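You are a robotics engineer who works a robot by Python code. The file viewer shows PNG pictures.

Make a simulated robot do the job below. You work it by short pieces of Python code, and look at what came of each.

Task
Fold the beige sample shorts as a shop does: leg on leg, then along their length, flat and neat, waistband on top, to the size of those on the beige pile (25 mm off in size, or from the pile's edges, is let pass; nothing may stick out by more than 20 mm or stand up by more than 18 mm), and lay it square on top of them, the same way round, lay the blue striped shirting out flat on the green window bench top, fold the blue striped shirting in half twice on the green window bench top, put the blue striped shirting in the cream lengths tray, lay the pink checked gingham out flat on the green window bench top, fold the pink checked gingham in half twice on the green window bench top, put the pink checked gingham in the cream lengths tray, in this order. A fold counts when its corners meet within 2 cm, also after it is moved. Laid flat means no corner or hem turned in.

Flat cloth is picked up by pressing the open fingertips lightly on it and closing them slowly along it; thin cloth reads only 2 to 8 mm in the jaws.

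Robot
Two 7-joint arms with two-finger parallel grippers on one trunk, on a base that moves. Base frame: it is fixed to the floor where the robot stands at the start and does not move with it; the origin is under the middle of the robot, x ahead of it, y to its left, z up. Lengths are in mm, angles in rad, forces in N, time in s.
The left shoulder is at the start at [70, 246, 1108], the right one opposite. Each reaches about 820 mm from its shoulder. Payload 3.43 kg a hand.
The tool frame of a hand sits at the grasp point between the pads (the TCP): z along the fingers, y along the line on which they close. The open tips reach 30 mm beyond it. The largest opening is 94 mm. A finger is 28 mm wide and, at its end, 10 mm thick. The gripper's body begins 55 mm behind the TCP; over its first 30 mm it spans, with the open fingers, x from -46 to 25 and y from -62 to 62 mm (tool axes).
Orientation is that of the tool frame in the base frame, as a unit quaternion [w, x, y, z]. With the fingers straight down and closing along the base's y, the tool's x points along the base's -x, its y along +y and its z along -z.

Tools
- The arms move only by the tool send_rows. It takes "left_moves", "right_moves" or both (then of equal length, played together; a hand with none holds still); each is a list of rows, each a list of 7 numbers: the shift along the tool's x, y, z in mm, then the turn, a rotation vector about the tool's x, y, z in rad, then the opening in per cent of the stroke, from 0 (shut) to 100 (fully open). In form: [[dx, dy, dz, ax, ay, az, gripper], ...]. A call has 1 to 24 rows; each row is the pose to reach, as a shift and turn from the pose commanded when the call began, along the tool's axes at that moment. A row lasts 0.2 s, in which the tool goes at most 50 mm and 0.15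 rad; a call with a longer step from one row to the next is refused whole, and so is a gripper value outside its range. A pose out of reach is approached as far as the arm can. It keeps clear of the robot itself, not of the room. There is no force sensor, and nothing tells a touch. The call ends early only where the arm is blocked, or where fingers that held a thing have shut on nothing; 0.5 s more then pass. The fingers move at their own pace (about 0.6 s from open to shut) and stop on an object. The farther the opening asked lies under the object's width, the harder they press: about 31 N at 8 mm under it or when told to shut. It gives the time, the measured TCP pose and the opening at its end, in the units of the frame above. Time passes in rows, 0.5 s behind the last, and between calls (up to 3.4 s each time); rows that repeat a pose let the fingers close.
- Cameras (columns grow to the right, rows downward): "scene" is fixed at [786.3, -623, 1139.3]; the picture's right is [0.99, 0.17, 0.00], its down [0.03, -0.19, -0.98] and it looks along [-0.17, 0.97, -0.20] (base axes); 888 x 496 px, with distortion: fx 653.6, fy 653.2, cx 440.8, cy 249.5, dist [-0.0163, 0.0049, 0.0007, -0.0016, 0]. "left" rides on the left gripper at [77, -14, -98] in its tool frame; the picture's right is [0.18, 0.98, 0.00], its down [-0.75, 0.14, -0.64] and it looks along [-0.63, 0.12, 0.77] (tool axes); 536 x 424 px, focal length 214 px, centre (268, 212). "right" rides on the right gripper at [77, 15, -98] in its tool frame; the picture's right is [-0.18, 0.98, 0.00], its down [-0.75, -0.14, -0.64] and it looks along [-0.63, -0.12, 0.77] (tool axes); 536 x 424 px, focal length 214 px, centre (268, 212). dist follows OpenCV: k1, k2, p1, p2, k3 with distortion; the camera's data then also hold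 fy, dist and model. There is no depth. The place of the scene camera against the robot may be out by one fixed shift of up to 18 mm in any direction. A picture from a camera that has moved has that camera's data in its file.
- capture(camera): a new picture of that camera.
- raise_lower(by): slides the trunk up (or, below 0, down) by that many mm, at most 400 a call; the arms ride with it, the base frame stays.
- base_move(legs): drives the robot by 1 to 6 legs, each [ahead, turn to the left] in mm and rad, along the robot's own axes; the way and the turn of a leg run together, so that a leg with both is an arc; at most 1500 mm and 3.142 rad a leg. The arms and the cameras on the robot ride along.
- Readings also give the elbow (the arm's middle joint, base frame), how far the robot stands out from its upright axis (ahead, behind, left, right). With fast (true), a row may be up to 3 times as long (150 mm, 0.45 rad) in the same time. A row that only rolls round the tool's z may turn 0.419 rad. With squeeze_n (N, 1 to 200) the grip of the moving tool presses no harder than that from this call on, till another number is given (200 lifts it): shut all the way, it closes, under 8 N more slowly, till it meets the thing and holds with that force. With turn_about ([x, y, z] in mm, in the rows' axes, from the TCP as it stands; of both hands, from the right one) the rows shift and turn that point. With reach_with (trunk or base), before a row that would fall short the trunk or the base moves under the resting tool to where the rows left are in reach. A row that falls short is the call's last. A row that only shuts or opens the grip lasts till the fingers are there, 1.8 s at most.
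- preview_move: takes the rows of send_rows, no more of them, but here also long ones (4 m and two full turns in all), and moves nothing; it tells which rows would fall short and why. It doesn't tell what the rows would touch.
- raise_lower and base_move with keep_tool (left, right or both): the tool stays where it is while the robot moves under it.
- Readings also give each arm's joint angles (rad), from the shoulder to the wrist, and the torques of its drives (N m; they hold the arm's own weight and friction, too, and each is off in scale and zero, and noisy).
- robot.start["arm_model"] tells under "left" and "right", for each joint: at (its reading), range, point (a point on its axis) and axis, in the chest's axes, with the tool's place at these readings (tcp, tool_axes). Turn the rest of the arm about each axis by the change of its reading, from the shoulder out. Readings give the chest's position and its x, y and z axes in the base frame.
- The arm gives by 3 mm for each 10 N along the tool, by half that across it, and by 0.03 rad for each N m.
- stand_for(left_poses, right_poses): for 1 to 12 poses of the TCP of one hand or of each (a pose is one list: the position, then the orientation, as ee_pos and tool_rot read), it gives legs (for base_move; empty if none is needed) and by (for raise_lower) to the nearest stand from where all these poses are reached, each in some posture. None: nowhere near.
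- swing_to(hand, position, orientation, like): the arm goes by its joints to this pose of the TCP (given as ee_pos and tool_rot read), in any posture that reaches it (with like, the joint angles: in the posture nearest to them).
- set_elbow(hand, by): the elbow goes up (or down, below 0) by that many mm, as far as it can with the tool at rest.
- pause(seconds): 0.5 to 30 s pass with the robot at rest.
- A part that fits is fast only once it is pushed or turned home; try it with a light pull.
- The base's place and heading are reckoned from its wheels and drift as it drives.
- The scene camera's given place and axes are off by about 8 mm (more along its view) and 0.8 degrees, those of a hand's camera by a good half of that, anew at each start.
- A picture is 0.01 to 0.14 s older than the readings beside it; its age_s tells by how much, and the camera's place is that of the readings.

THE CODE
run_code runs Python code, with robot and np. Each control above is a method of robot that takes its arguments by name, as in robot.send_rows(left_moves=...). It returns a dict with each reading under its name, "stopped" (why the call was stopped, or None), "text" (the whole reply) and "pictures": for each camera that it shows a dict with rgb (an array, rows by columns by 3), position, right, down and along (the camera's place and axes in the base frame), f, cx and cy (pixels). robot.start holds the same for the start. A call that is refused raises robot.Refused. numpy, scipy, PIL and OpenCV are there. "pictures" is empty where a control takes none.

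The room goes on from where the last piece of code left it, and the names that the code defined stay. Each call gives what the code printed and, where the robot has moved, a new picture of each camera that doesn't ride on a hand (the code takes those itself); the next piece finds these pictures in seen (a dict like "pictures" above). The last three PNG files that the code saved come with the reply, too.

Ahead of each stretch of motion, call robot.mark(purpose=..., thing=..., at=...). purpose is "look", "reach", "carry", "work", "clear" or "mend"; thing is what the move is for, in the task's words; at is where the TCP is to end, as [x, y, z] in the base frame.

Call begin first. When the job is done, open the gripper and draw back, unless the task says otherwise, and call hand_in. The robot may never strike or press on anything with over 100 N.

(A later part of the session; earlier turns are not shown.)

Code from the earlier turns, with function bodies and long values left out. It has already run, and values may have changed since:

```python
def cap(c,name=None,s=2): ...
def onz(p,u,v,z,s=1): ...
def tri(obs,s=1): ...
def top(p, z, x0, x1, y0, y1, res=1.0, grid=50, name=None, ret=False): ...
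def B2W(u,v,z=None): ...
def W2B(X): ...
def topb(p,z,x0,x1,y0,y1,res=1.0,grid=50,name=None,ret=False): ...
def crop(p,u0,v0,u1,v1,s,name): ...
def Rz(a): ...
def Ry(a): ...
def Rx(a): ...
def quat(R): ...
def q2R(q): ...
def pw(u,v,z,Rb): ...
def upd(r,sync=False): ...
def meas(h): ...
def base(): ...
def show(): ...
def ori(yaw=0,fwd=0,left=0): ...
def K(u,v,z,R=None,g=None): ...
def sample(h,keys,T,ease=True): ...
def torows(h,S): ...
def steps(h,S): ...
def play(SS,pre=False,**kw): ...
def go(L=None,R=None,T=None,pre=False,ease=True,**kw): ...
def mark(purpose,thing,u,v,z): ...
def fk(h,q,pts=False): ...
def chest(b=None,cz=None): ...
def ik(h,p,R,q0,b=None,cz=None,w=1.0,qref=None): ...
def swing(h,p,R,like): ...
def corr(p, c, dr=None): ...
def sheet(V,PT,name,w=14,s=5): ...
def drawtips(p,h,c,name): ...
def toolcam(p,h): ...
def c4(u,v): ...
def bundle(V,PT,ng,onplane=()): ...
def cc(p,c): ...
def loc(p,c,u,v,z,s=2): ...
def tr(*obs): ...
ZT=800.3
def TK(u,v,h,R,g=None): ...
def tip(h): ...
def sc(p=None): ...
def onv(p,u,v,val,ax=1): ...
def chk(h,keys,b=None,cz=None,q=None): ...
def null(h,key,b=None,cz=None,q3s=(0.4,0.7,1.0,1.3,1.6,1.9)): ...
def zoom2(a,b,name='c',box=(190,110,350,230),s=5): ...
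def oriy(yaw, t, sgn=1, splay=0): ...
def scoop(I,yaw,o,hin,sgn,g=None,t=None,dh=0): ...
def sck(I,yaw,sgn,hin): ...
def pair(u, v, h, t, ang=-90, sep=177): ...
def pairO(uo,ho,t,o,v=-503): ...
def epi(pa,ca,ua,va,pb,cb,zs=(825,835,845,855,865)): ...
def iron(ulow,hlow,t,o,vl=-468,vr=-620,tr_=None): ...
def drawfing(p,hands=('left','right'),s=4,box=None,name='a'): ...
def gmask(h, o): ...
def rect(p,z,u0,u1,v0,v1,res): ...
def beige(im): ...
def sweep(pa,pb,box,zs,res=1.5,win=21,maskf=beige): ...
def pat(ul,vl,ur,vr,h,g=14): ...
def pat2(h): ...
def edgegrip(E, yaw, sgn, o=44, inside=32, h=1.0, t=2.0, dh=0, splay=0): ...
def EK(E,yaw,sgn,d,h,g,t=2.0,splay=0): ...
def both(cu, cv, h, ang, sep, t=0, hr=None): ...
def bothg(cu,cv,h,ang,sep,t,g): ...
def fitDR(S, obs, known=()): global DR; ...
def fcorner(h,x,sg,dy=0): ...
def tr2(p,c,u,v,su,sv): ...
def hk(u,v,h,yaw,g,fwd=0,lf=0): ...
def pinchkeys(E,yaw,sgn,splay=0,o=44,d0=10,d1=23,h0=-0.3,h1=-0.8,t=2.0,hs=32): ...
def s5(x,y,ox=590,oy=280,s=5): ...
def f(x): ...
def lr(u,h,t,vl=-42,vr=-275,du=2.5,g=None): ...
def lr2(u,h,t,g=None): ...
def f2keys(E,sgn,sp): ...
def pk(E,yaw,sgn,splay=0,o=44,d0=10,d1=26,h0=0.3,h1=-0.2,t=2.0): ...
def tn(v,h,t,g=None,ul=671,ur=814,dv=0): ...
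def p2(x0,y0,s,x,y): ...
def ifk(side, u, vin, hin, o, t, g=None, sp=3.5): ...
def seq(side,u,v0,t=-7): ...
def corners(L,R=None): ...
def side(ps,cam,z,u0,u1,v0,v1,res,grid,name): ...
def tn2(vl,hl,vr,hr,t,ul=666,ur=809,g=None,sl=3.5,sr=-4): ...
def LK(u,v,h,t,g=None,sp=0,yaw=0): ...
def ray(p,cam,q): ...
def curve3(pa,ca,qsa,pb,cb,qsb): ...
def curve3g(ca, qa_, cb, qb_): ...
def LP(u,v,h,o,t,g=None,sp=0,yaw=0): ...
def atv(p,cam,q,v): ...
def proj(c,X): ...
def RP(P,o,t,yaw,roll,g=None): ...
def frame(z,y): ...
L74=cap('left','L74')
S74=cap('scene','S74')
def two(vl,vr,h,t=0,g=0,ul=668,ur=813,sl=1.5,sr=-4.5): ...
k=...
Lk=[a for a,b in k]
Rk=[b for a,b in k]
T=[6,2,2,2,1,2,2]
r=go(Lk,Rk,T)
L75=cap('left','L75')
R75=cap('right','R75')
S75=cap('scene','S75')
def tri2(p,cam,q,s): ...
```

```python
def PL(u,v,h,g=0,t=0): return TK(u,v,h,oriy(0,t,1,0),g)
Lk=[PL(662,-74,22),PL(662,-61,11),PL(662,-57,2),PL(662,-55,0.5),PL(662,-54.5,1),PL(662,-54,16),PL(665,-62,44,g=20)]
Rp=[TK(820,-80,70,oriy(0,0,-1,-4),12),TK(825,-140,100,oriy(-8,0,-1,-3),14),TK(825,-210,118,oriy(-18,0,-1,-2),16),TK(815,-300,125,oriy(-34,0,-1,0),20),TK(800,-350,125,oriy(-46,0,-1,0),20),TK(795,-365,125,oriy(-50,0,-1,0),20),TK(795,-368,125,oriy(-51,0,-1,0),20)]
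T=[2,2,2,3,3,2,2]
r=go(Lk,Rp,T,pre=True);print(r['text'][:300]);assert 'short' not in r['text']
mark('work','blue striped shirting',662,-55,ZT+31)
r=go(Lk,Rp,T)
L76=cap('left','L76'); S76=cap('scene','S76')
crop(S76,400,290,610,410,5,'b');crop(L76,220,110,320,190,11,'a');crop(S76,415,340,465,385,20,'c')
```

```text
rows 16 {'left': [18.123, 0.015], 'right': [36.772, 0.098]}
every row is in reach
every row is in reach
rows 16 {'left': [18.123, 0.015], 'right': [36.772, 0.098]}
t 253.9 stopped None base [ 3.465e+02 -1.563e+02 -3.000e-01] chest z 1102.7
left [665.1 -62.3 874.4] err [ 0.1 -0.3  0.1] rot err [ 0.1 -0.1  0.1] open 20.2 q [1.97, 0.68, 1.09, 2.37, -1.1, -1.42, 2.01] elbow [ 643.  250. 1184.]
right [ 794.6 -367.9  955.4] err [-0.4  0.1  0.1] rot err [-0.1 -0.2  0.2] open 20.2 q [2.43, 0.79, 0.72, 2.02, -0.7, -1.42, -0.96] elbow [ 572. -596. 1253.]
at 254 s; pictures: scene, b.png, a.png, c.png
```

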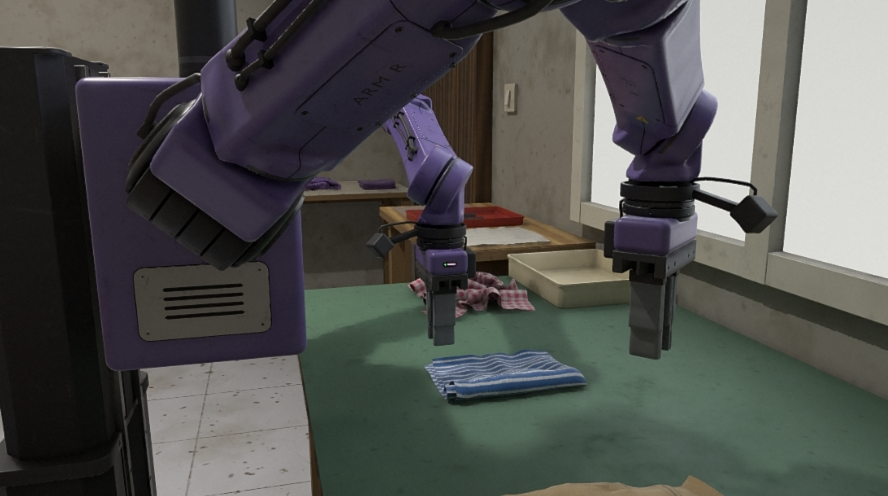

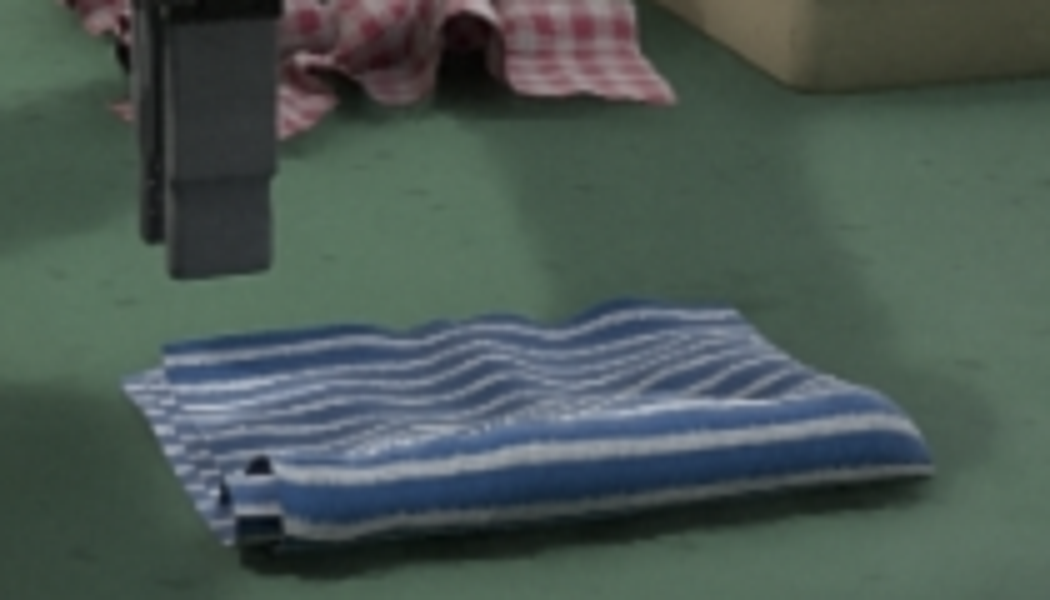

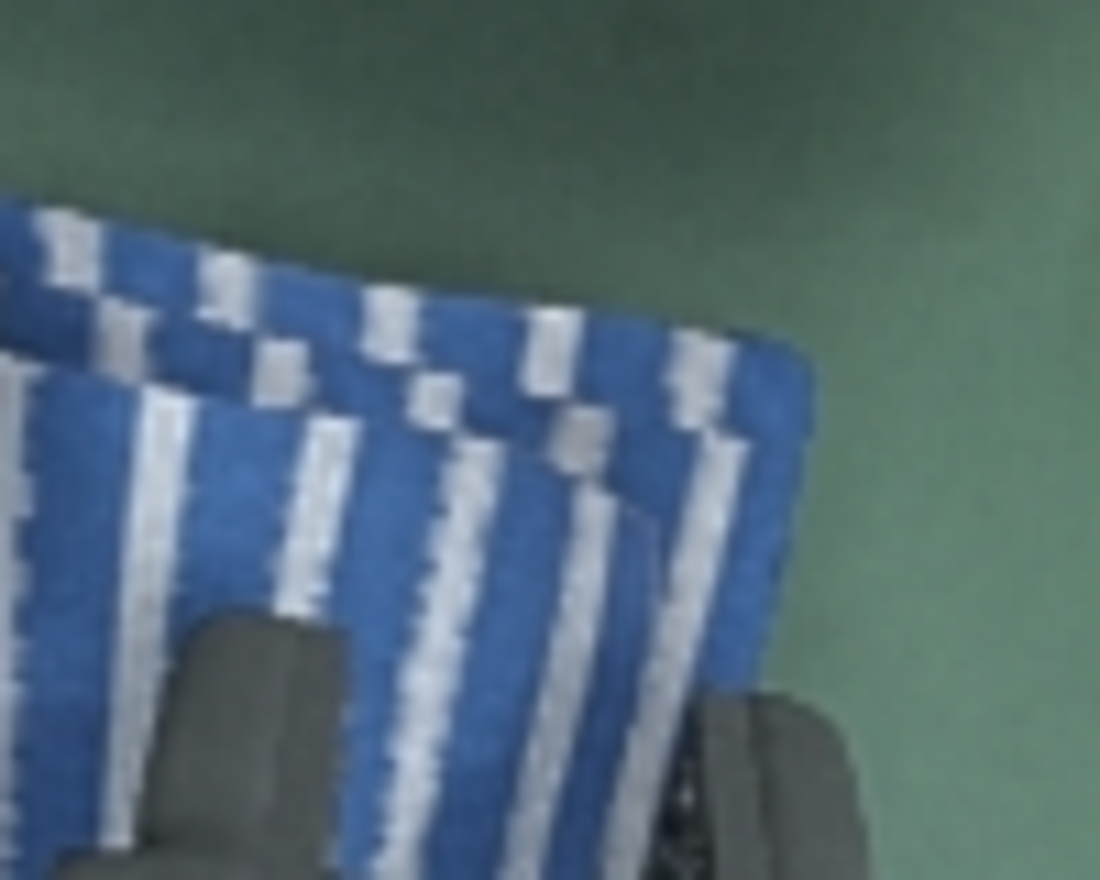

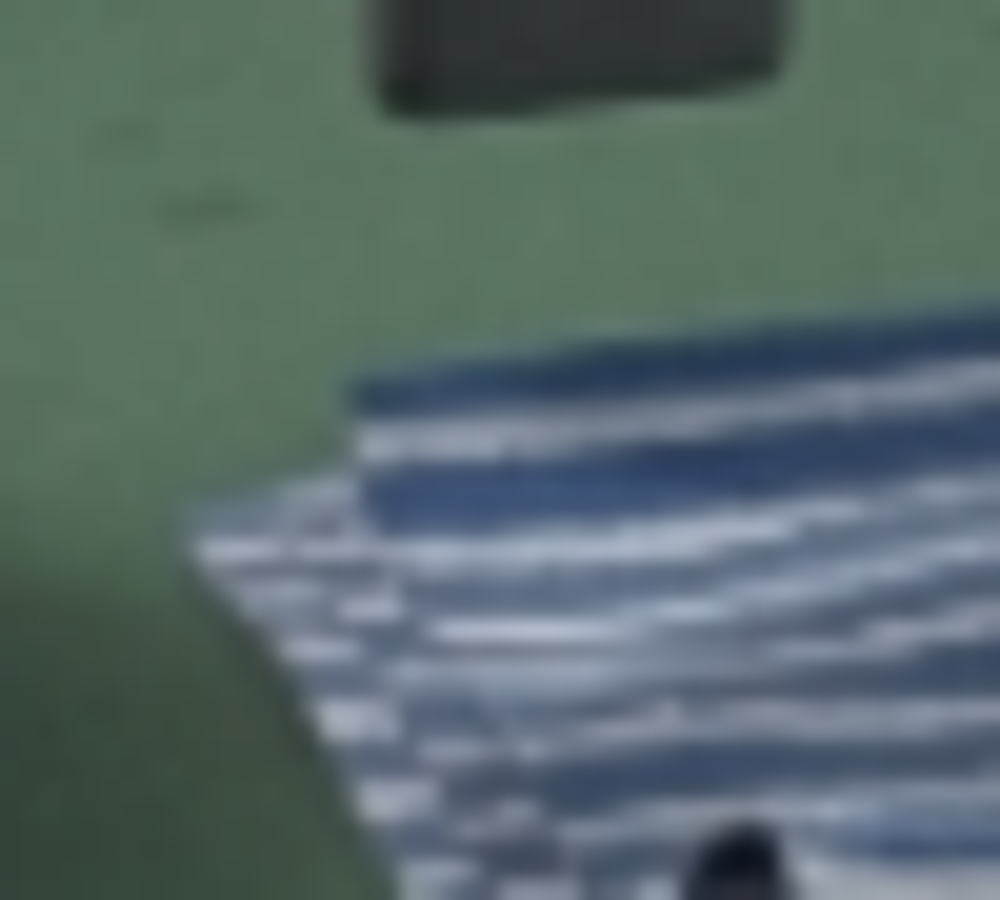

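```python
print('C',tri2(L76,'left',p2(220,110,11,657,527),(415+350/20,340+385/20)))
print('B1',loc(L76,'left',*p2(220,110,11,790,342),ZT+1),'B2',loc(L76,'left',*p2(220,110,11,815,365),ZT+2.5),'A',loc(L76,'left',*p2(220,110,11,805,450),ZT+5))
print('stripes',[loc(L76,'left',*p2(220,110,11,*q),ZT+h).tolist() for q,h in[((595,490),11),((480,440),6),((333,418),5)]])
print('hem at +u',[loc(L76,'left',*p2(220,110,11,*q),ZT+15).tolist() for q in[(660,600),(640,700)]])
```

```text
C (array([653. , -52.7, 815.8]), [1.5, 1.5])
B1 [644.8 -44.1 801.3] B2 [645.6 -42.  802.8] A [651.2 -41.5 805.3]
stripes [[654.7, -57.2, 811.3], [654.6, -65.9, 806.3], [655.5, -77.0, 805.3]]
hem at +u [[660.5, -51.1, 815.3], [669.1, -50.7, 815.3]]
at 254 s; pictures: none, as the robot has not moved
```

```python
Lk=[ifk('L',664,-68,20,24,3,sp=0),ifk('L',664,-68,6,24,3,sp=0),ifk('L',664,-67.5,6,14,3,sp=0),ifk('L',664,-66,7,3,2,g=2,sp=0),ifk('L',663.5,-64.5,9,2,0,g=0,sp=0),ifk('L',658,-55.5,9,2,-6,g=0,sp=0)]
T=[2,2,2,2,1,3]
r=go(Lk,None,T,pre=True,ease=False);print(r['text'][:300]);assert 'short' not in r['text']
mark('work','blue striped shirting',658,-52,ZT+39)
r=go(Lk,None,T,ease=False)
L77=cap('left','L77'); S77=cap('scene','S77')
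crop(S77,400,290,610,410,5,'b');crop(L77,170,110,320,200,7,'a');crop(S77,415,340,465,385,20,'c')
```

```text
rows 12 {'left': [11.923, 0.035]}
every row is in reach
every row is in reach
rows 12 {'left': [11.923, 0.035]}
t 256.9 stopped None base [ 3.465e+02 -1.563e+02 -3.000e-01] chest z 1104.3
left [657.9 -51.6 839.4] err [-0.1 -0.3  0.4] rot err [0.  0.1 0.3] open 1.6 q [1.84, 0.81, 1.04, 2.41, -1.32, -1.31, 1.94] elbow [ 630.  280. 1149.]
right [ 794.6 -367.8  955.4] err [-0.4  0.2  0.1] rot err [-0.1 -0.2  0.2] open 20.2 q [2.43, 0.79, 0.72, 2.02, -0.7, -1.42, -0.96] elbow [ 573. -596. 1254.]
at 257 s; pictures: scene, b.png, a.png, c.png
```

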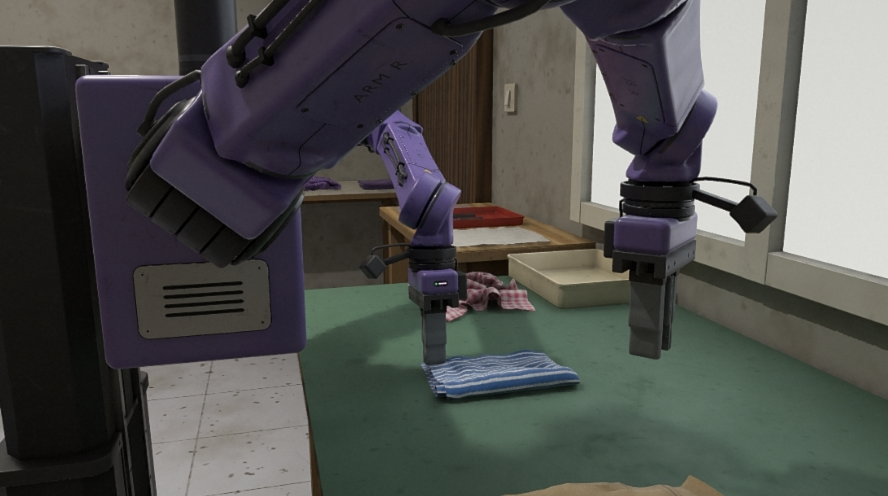

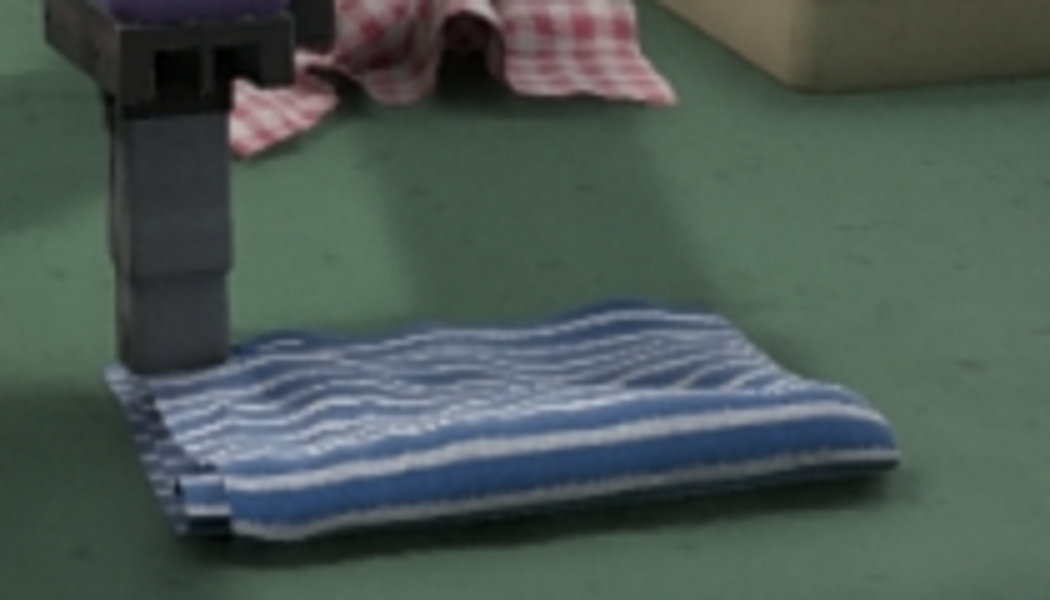

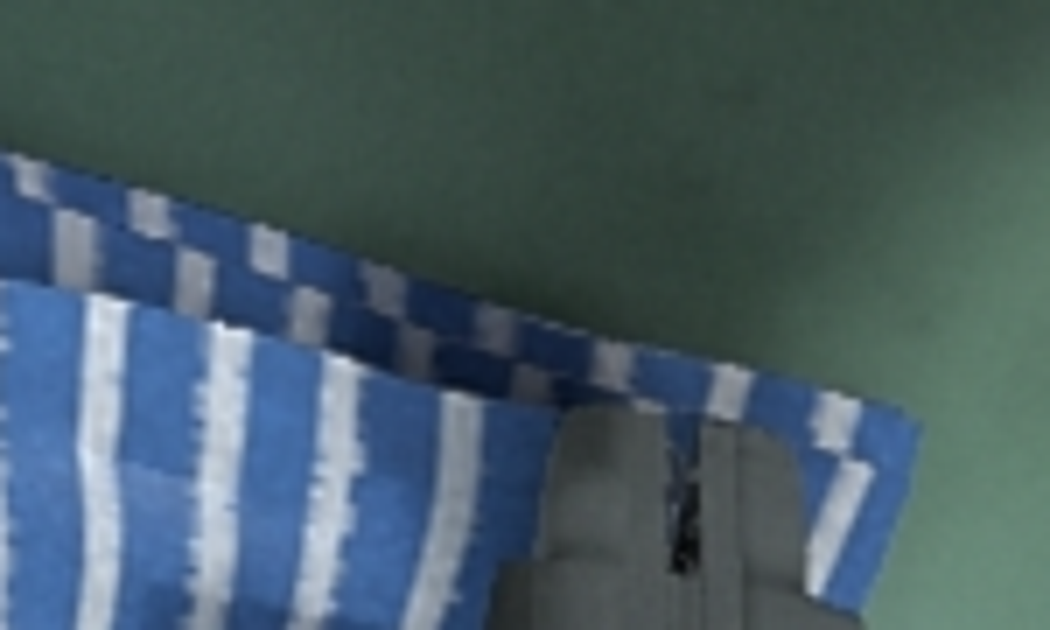

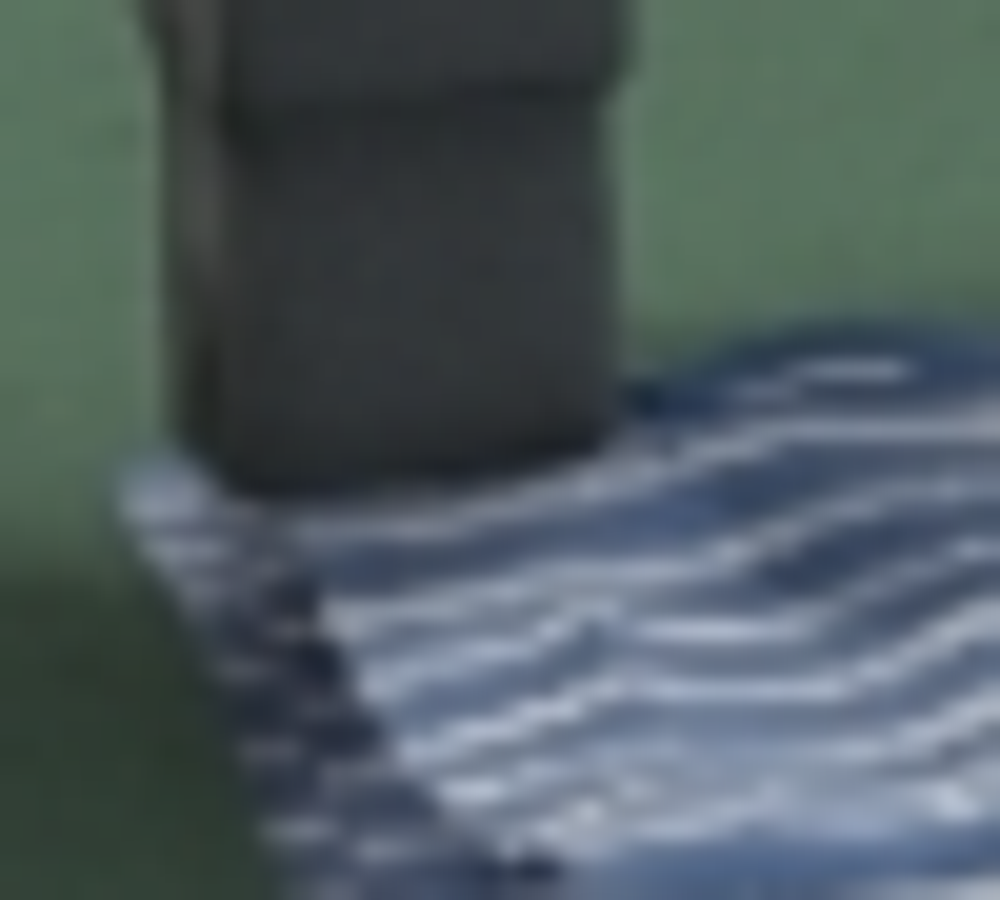

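```python
B2=loc(L77,'left',*p2(170,110,7,922,425),ZT+2.5);print(B2)
u_,v_=B2[0]+12,B2[1]-14
Lk=[PL(657,-60,32,t=-10),PL(u_,v_-4,28,t=-16),PL(u_,v_,11,t=-20)]
T=[2,2,2]
r=go(Lk,None,T,pre=True);print(r['text'][:300]);assert 'short' not in r['text']
r=go(Lk,None,T)
L78=cap('left','L78'); S78=cap('scene','S78')
crop(S78,400,290,610,410,5,'b');crop(L78,150,90,320,200,6,'a');crop(S78,410,340,460,385,20,'c')
```

```text
[642.7 -32.1 802.8]
rows 6 {'left': [13.27, 0.052]}
every row is in reach
every row is in reach
rows 6 {'left': [13.27, 0.052]}
t 258.6 stopped None base [ 3.465e+02 -1.563e+02 -3.000e-01] chest z 1103.8
left [654.7 -36.  839.7] err [ 0.  -0.2  0.2] rot err [-0.1 -0.3  0.2] open 1.6 q [1.77, 1.12, 1.03, 2.49, -1.44, -1.1, 1.66] elbow [ 566.  338. 1118.]
right [ 794.6 -367.9  955.7] err [-0.4  0.1  0.4] rot err [-0.1 -0.2  0.2] open 20.2 q [2.43, 0.79, 0.72, 2.02, -0.7, -1.42, -0.96] elbow [ 573. -596. 1254.]
at 259 s; pictures: scene, b.png, a.png, c.png
```

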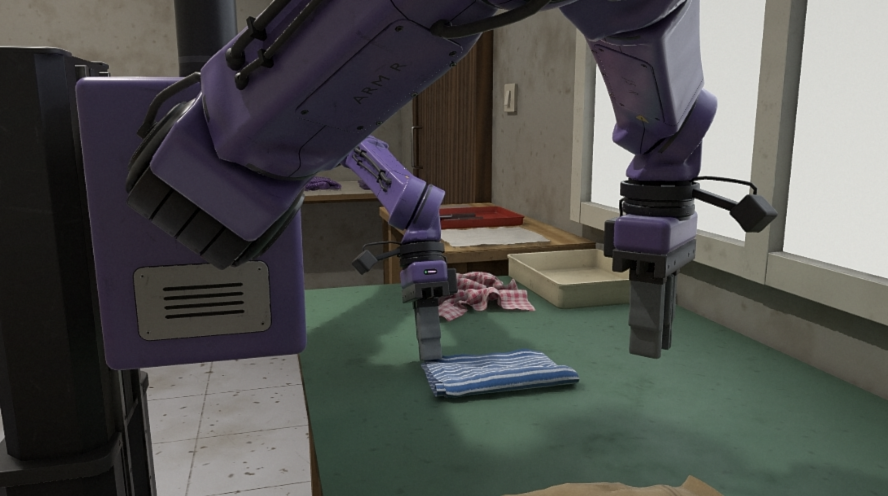

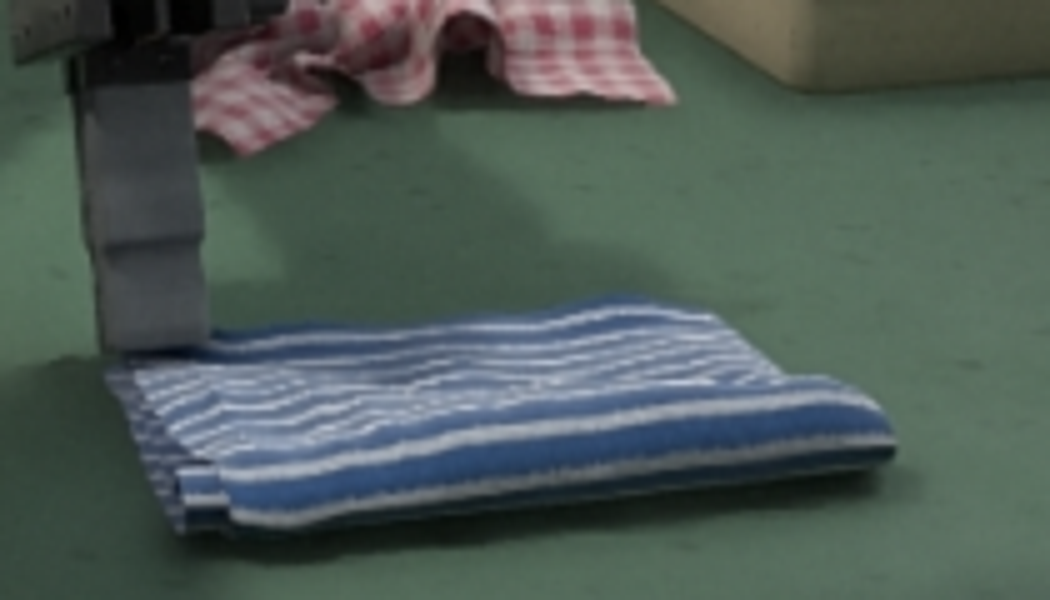

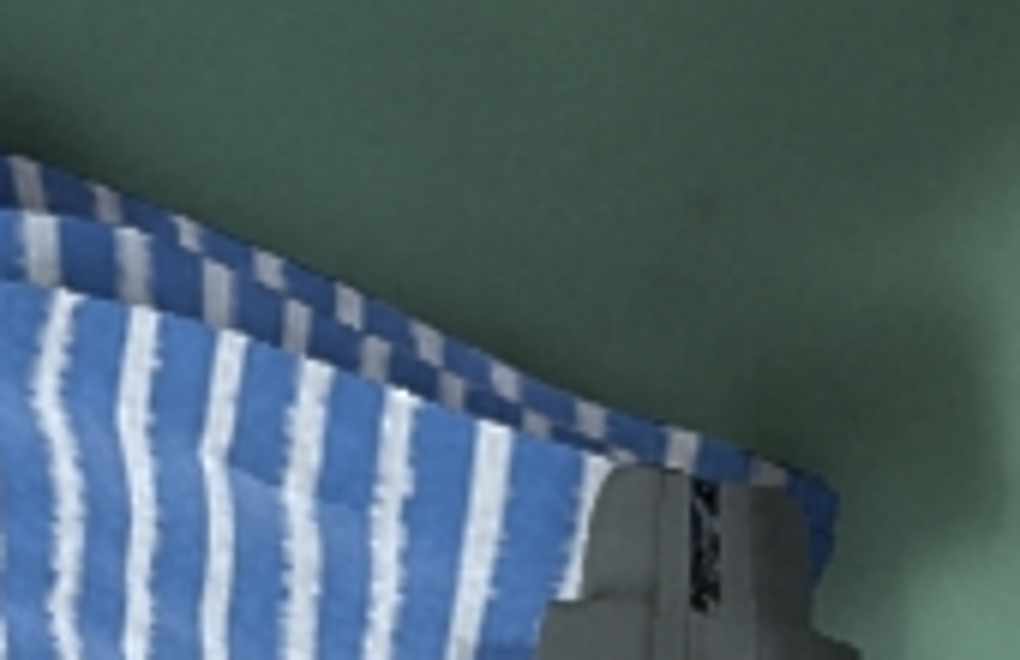

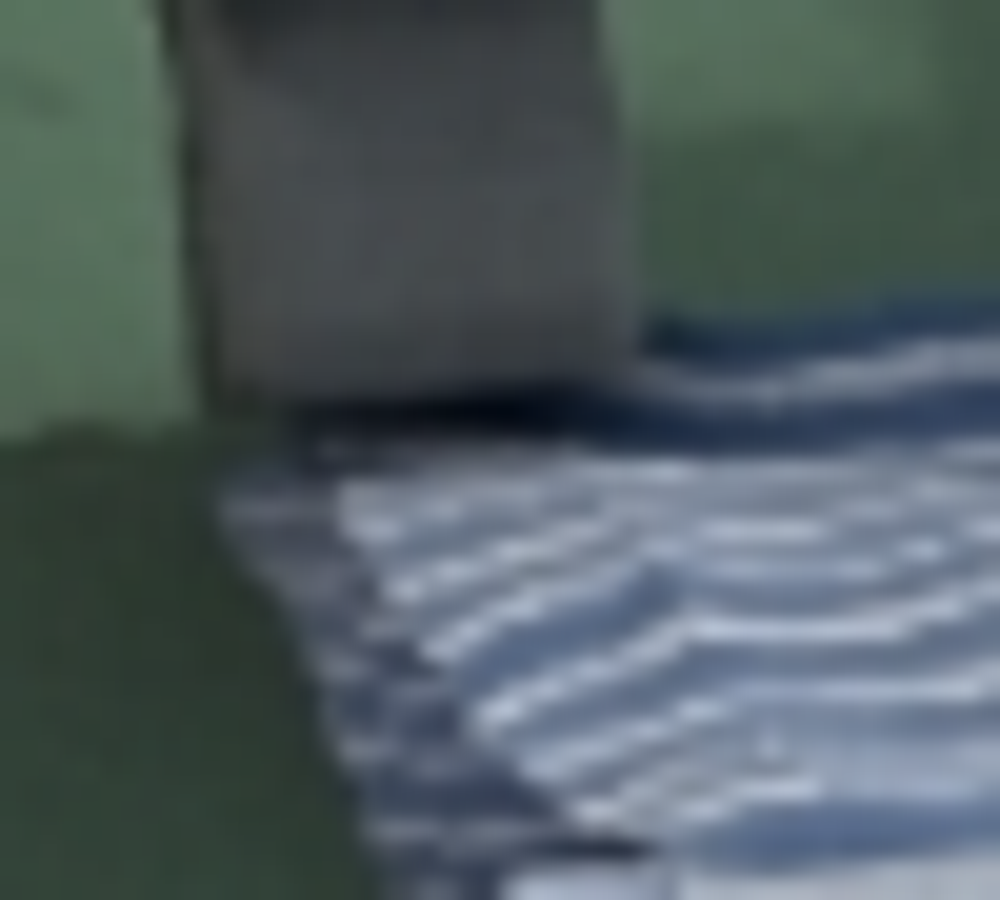

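```python
Lk=[ifk('L',655,-47,12,22,-8,sp=0),ifk('L',655,-34,11,24,-3,sp=0),ifk('L',655,-33,3,24,-3,sp=0),ifk('L',655,-33,16,24,-3,sp=0),ifk('L',660,-62,46,30,0,sp=0)]
T=[2,2,2,2,2]
r=go(Lk,None,T,pre=True);print(r['text'][:300]);assert 'short' not in r['text']
mark('clear','blue striped shirting',660,-47,ZT+76)
r=go(Lk,None,T)
L79=cap('left','L79'); S79=cap('scene','S79')
crop(S79,400,290,610,410,5,'b');crop(L79,230,110,330,190,11,'a');crop(S79,410,340,460,385,20,'c')
```

```text
rows 10 {'left': [21.212, 0.105]}
every row is in reach
every row is in reach
rows 10 {'left': [21.212, 0.105]}
t 261.4 stopped None base [ 3.465e+02 -1.563e+02 -3.000e-01] chest z 1103.5
left [660.2 -47.2 876.7] err [ 0.2 -0.2  0.4] rot err [0.1 0.1 0.3] open 30.8 q [1.96, 0.76, 1.09, 2.41, -1.1, -1.46, 2.0] elbow [ 633.  268. 1178.]
right [ 794.6 -367.9  955.4] err [-0.4  0.1  0.1] rot err [-0.1 -0.2  0.2] open 20.2 q [2.43, 0.79, 0.72, 2.02, -0.7, -1.42, -0.96] elbow [ 573. -596. 1254.]
at 261 s; pictures: scene, b.png, a.png, c.png
```

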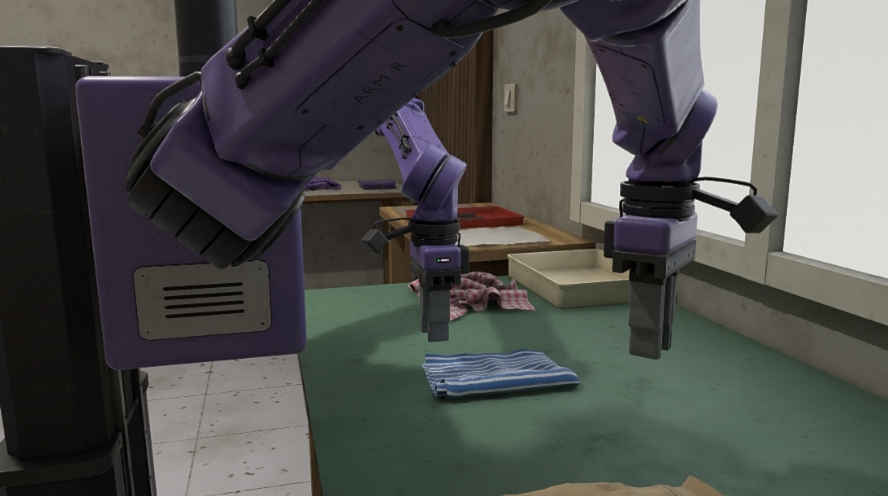

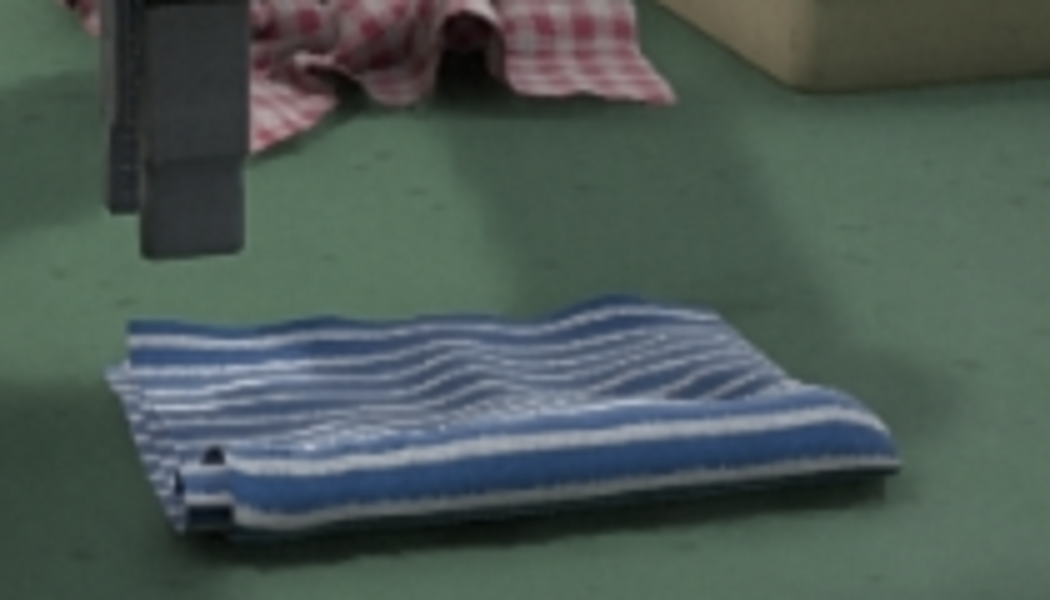

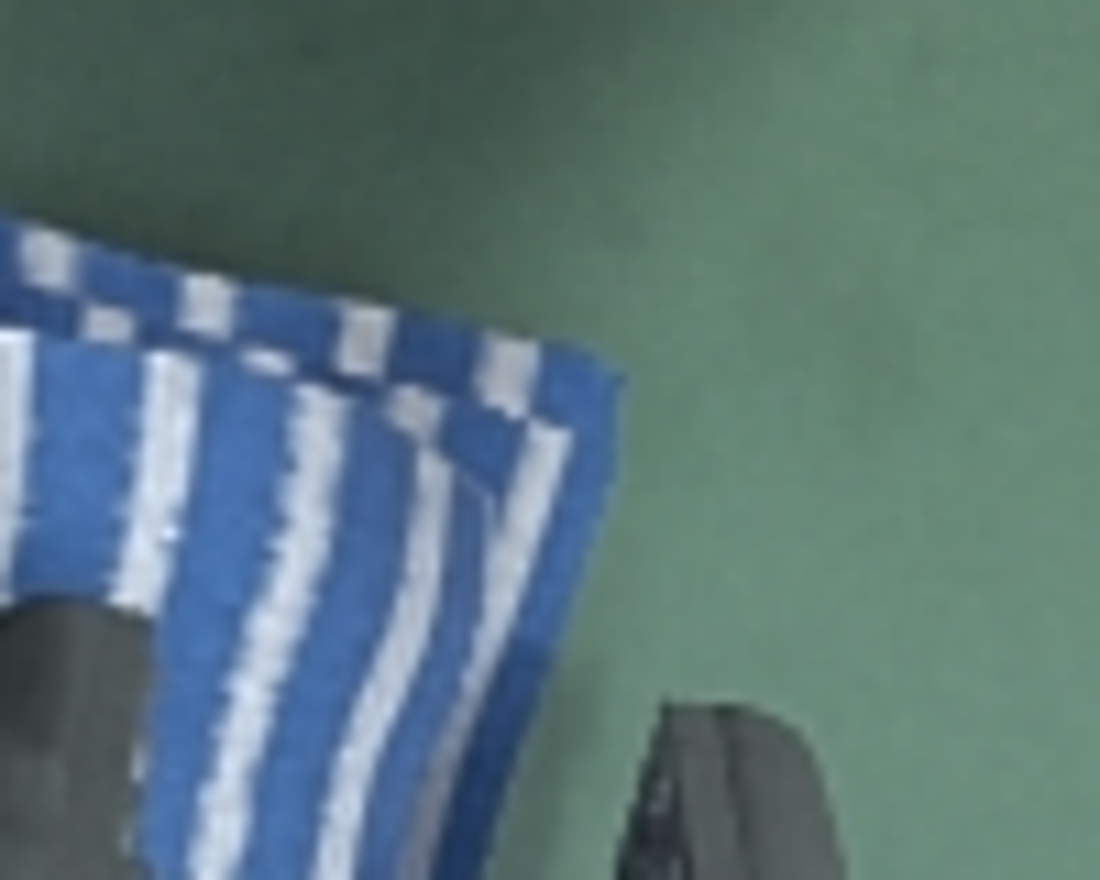

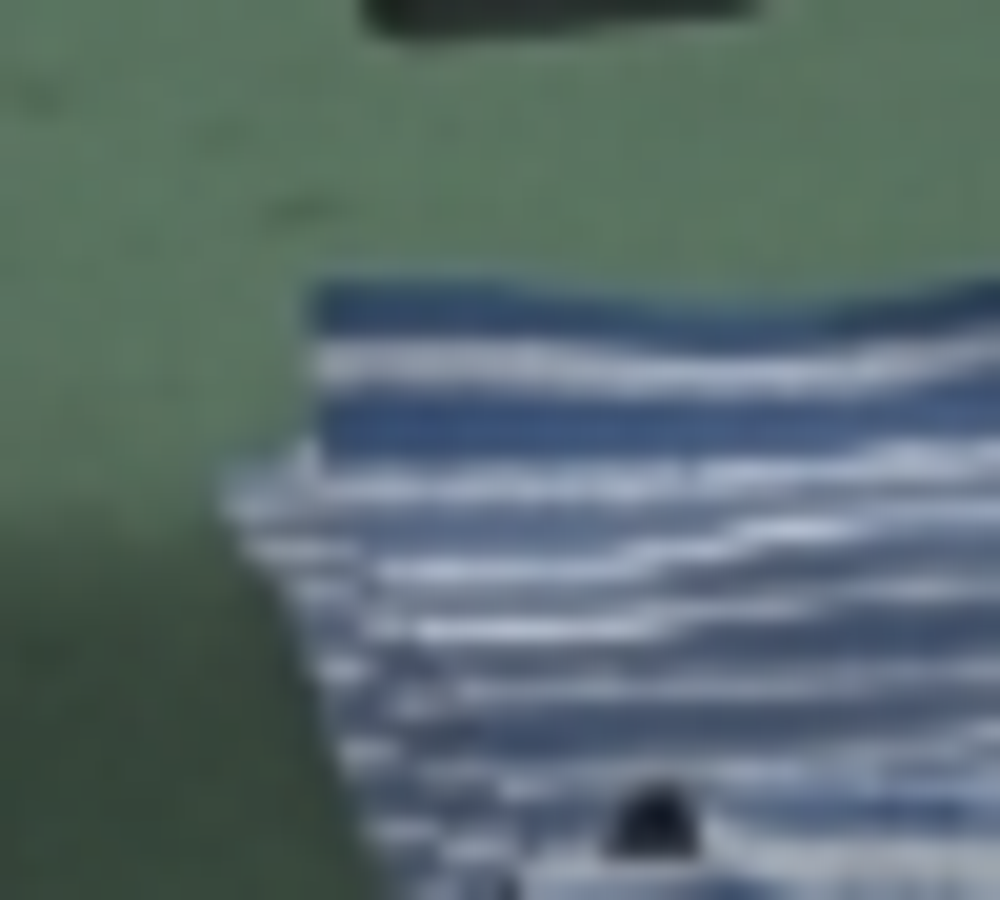

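```python
print('C',tri2(L79,'left',p2(230,110,11,497,500),(410+310/20,340+282/20)))
print('B1',loc(L79,'left',*p2(230,110,11,588,348),ZT+1),'B2',tri2(L79,'left',p2(230,110,11,628,375),(410+212/20,340+475/20)),'A',loc(L79,'left',*p2(230,110,11,618,440),ZT+5))
print('stripes',tri2(L79,'left',p2(230,110,11,432,450),(410+315/20,340+365/20)),tri2(L79,'left',p2(230,110,11,325,390),(410+330/20,340+488/20)),tri2(L79,'left',p2(230,110,11,175,355),(410+378/20,340+572/20)))
topb(cc(L79,'left'),ZT+6,620,860,-200,-10,0.25,20,'a')
```

```text
C (array([645.4, -42. , 820.4]), [1.6, 1.6])
B1 [642.3 -35.4 801.3] B2 (array([640.8, -32.1, 802.7]), [2.3, 2.3]) A [647.4 -32.  805.3]
stripes (array([644.5, -46.8, 816. ]), [1.5, 1.5]) (array([643.9, -54.8, 809.9]), [1.7, 1.7]) (array([644.6, -66. , 807.7]), [1.5, 1.5])
at 261 s; pictures: a.png
```

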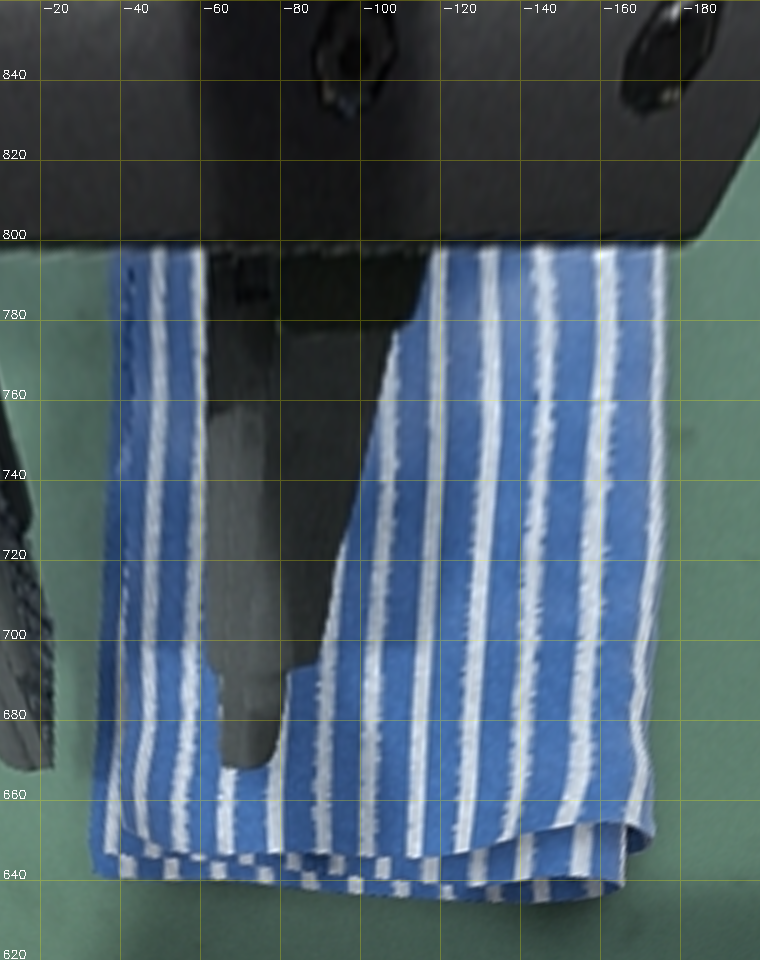

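```python
Lk=[ifk('L',656,-56,22,22,-6,sp=0),ifk('L',656,-56,9.5,22,-6,sp=0),ifk('L',656,-53,9,12,-9,sp=0),ifk('L',656,-50.5,9.5,2,-12,g=0,sp=0),ifk('L',656.5,-51,13,2,-17,g=0,sp=0),
    TK(660,-64,33,oriy(0,-38,1,-3),0),TK(668,-100,62,oriy(0,-72,1,-8),0)]
T=[2,2,2,2,1,3,5]
r=go(Lk,None,T,pre=True,ease=False);print(r['text'][:400]);assert 'short' not in r['text']
mark('mend','blue striped shirting',668,-72,ZT+71)
r=go(Lk,None,T,ease=False)
L80=cap('left','L80'); S80=cap('scene','S80')
crop(S80,400,290,610,410,5,'b');crop(L80,200,60,440,260,5,'a')
```

```text
rows 17 {'left': [13.063, 0.123]}
every row is in reach
every row is in reach
rows 17 {'left': [13.063, 0.123]}
t 265.4 stopped None base [ 3.465e+02 -1.563e+02 -3.000e-01] chest z 1103.2
left [672.4 -71.7 871.8] err [0.2 0.  0.3] rot err [ 0.1 -0.   0.2] open 1.6 q [1.3, 1.28, 1.27, 2.23, -0.25, -0.74, 0.01] elbow [ 520.  358. 1066.]
right [ 794.7 -367.7  955.5] err [-0.3  0.3  0.2] rot err [-0.1 -0.2  0.2] open 20.2 q [2.43, 0.79, 0.72, 2.02, -0.7, -1.42, -0.96] elbow [ 573. -596. 1254.]
at 265 s; pictures: scene, S80.png, b.png, a.png
```

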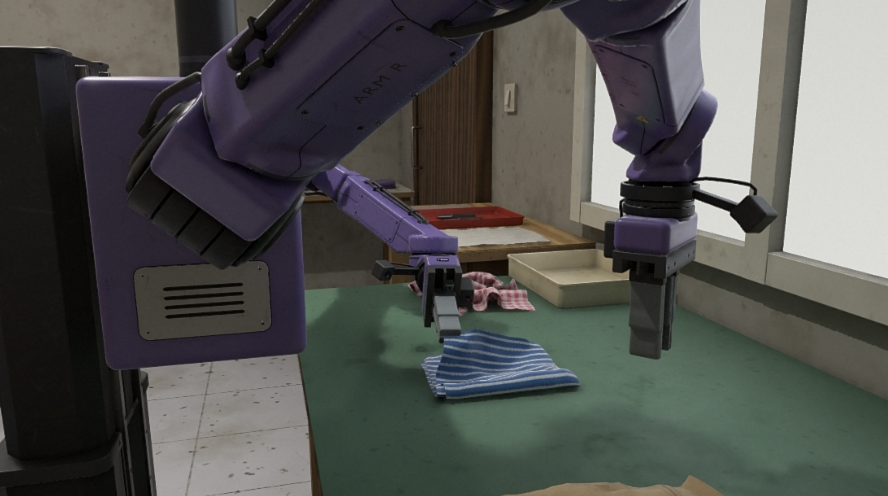

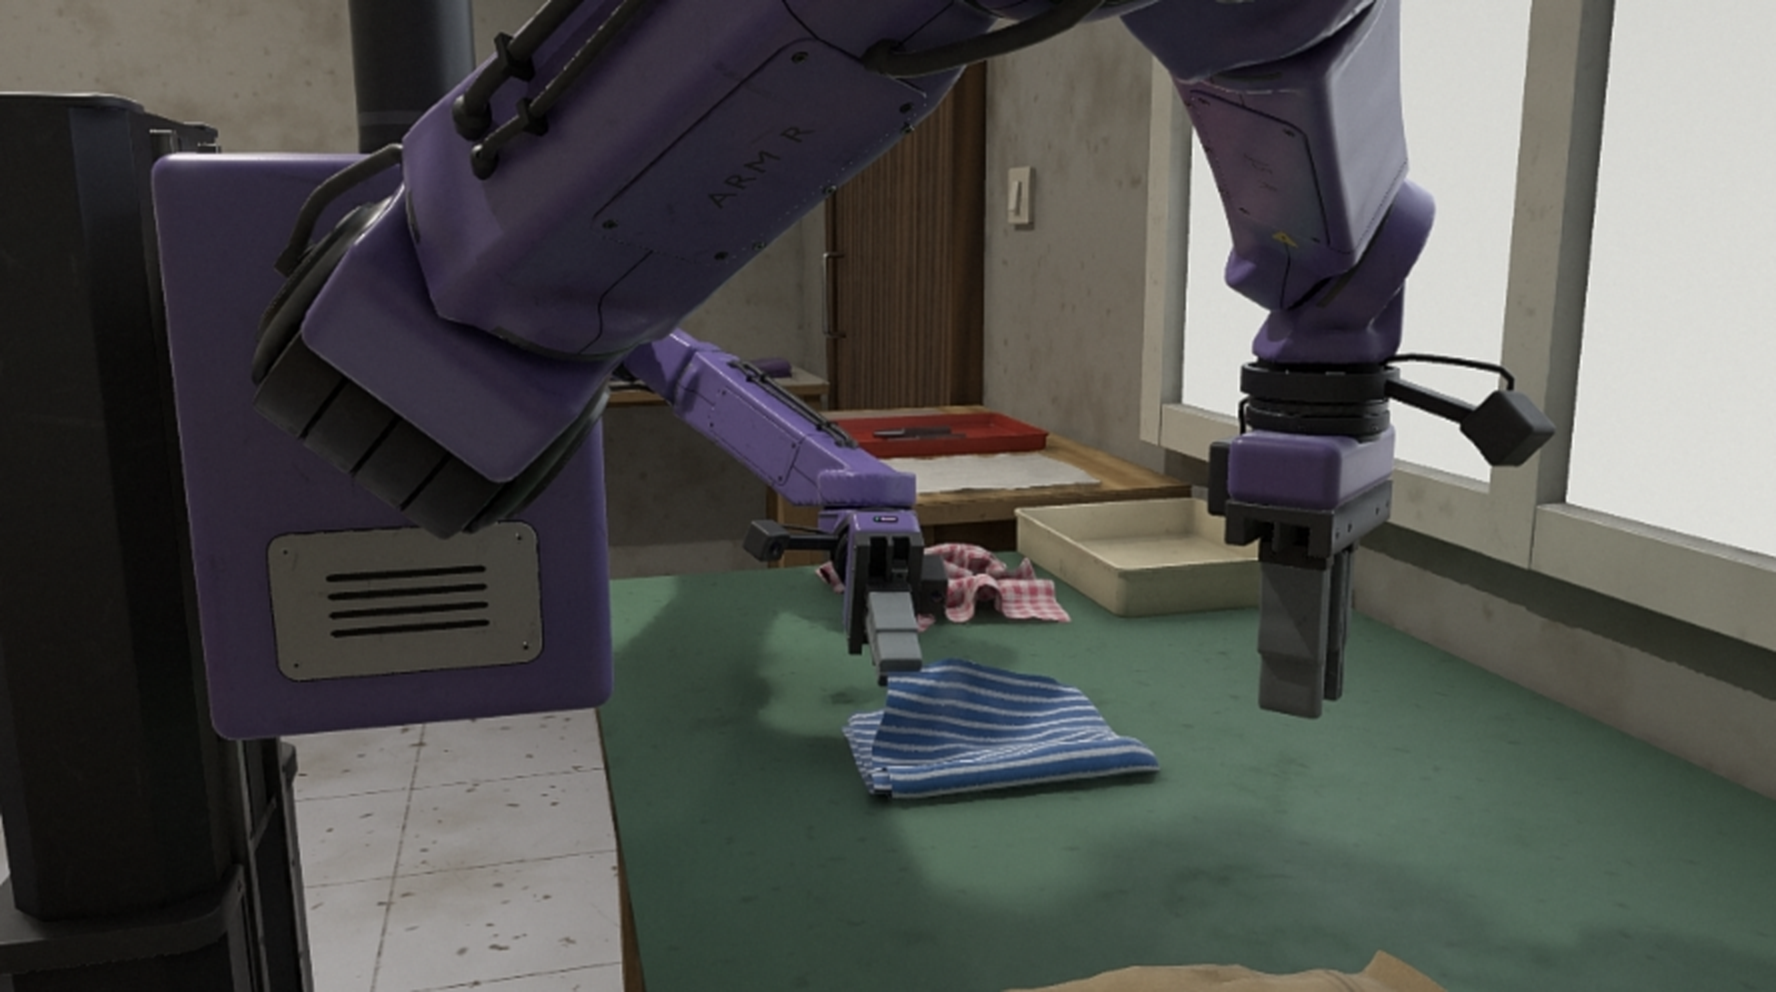

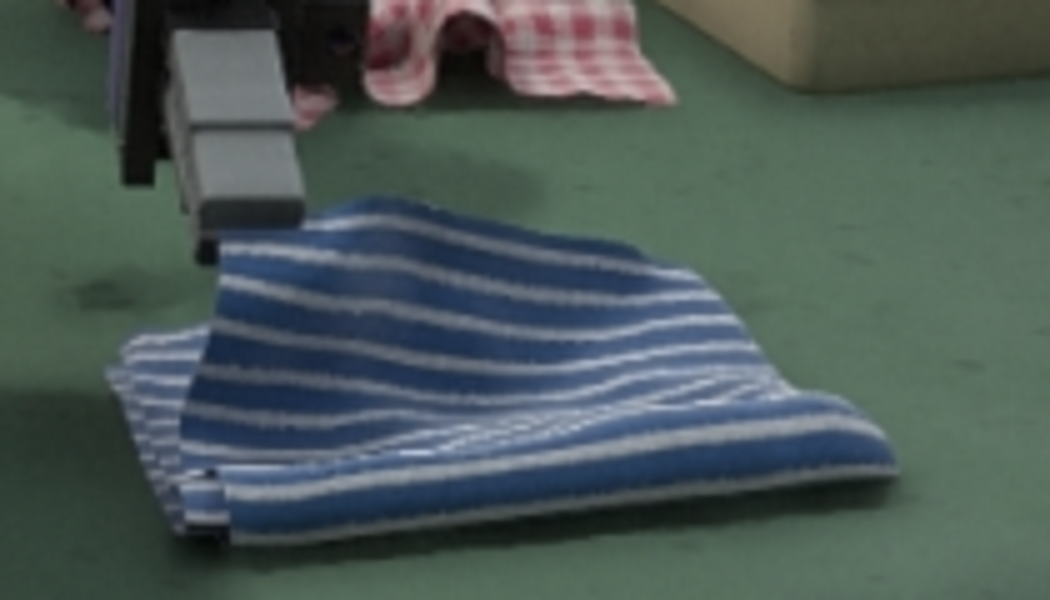

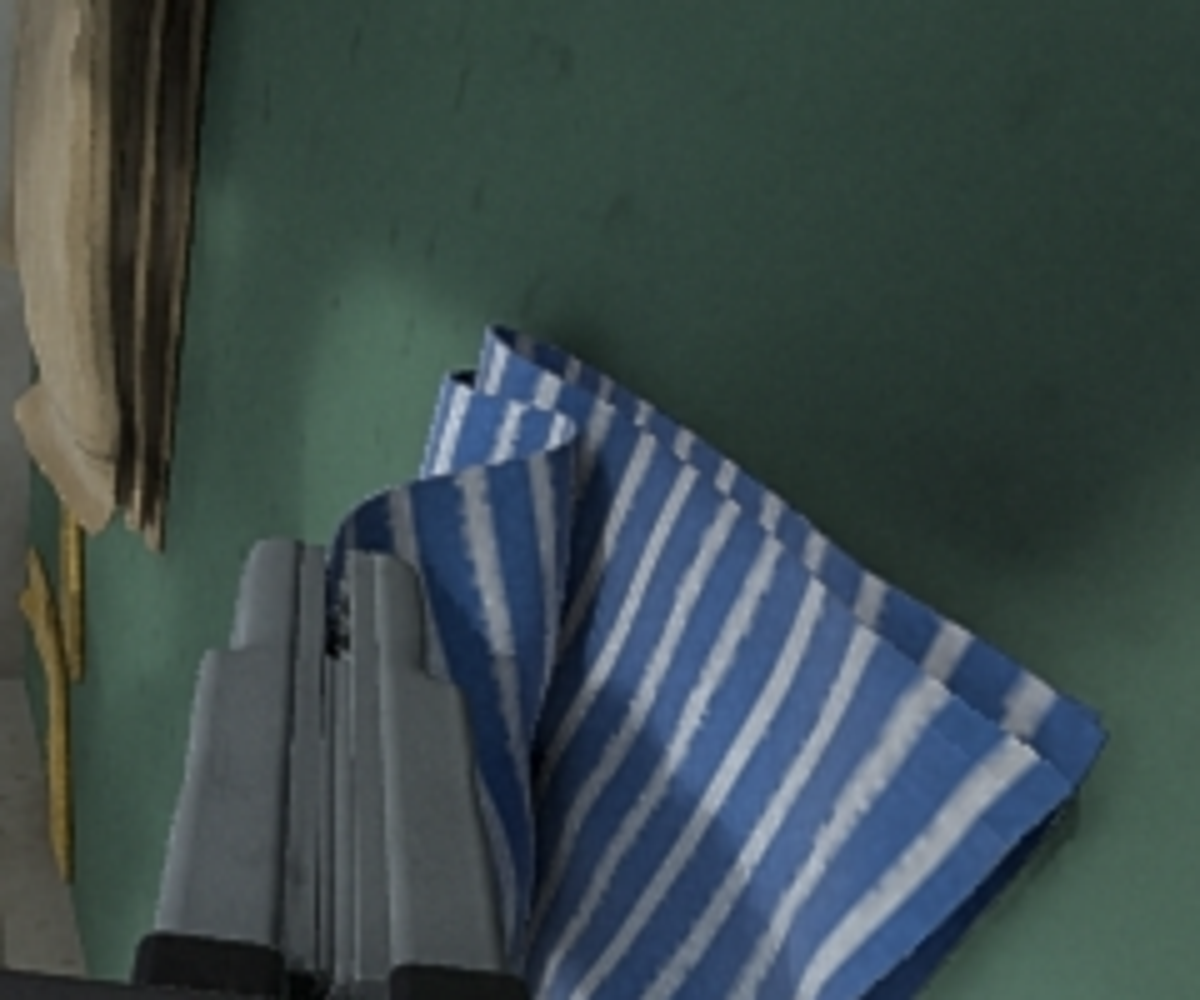

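```python
print(loc(L80,'left',*p2(200,60,5,1108,735),ZT+2.5),loc(L80,'left',*p2(200,60,5,1072,788),ZT+7))
Lk=[TK(669,-116,64,oriy(0,-80,1,-8),0),TK(662,-76,52,oriy(0,-72,1,-6),0),TK(654,-50,32,oriy(0,-62,1,-3),0),TK(650.5,-40,16,oriy(0,-54,1,-1),0),
    LP(650.5,-37,16,16,-54),LP(651,-16,19,24,-52),LP(660,-14,48,36,-36)]
T=[2,3,2,2,2,2,3]
r=go(Lk,None,T,pre=True);print(r['text'][:400]);assert 'short' not in r['text']
mark('mend','blue striped shirting',650,-16,ZT+34)
r=go(Lk,None,T)
L81=cap('left','L81'); S81=cap('scene','S81')
crop(S81,400,290,610,410,5,'b');crop(L81,220,100,320,180,11,'a');crop(S81,410,340,460,385,20,'c')
```

```text
[644.  -31.7 802.8] [648.9 -29.4 807.3]
rows 16 {'left': [16.562, 0.12]}
every row is in reach
every row is in reach
rows 16 {'left': [16.562, 0.12]}
t 269.1 stopped None base [ 3.465e+02 -1.563e+02 -3.000e-01] chest z 1103.2
left [660.6 -11.  883.4] err [ 0.6 -0.1  0.2] rot err [0.2 0.1 0. ] open 35.9 q [1.59, 1.47, 1.29, 2.51, -1.13, -1.04, 1.18] elbow [ 474.  374. 1096.]
right [ 794.6 -367.8  955.4] err [-0.4  0.2  0.1] rot err [-0.1 -0.2  0.2] open 20.2 q [2.43, 0.78, 0.72, 2.02, -0.7, -1.42, -0.96] elbow [ 573. -596. 1254.]
at 269 s; pictures: scene, b.png, a.png, c.png
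```

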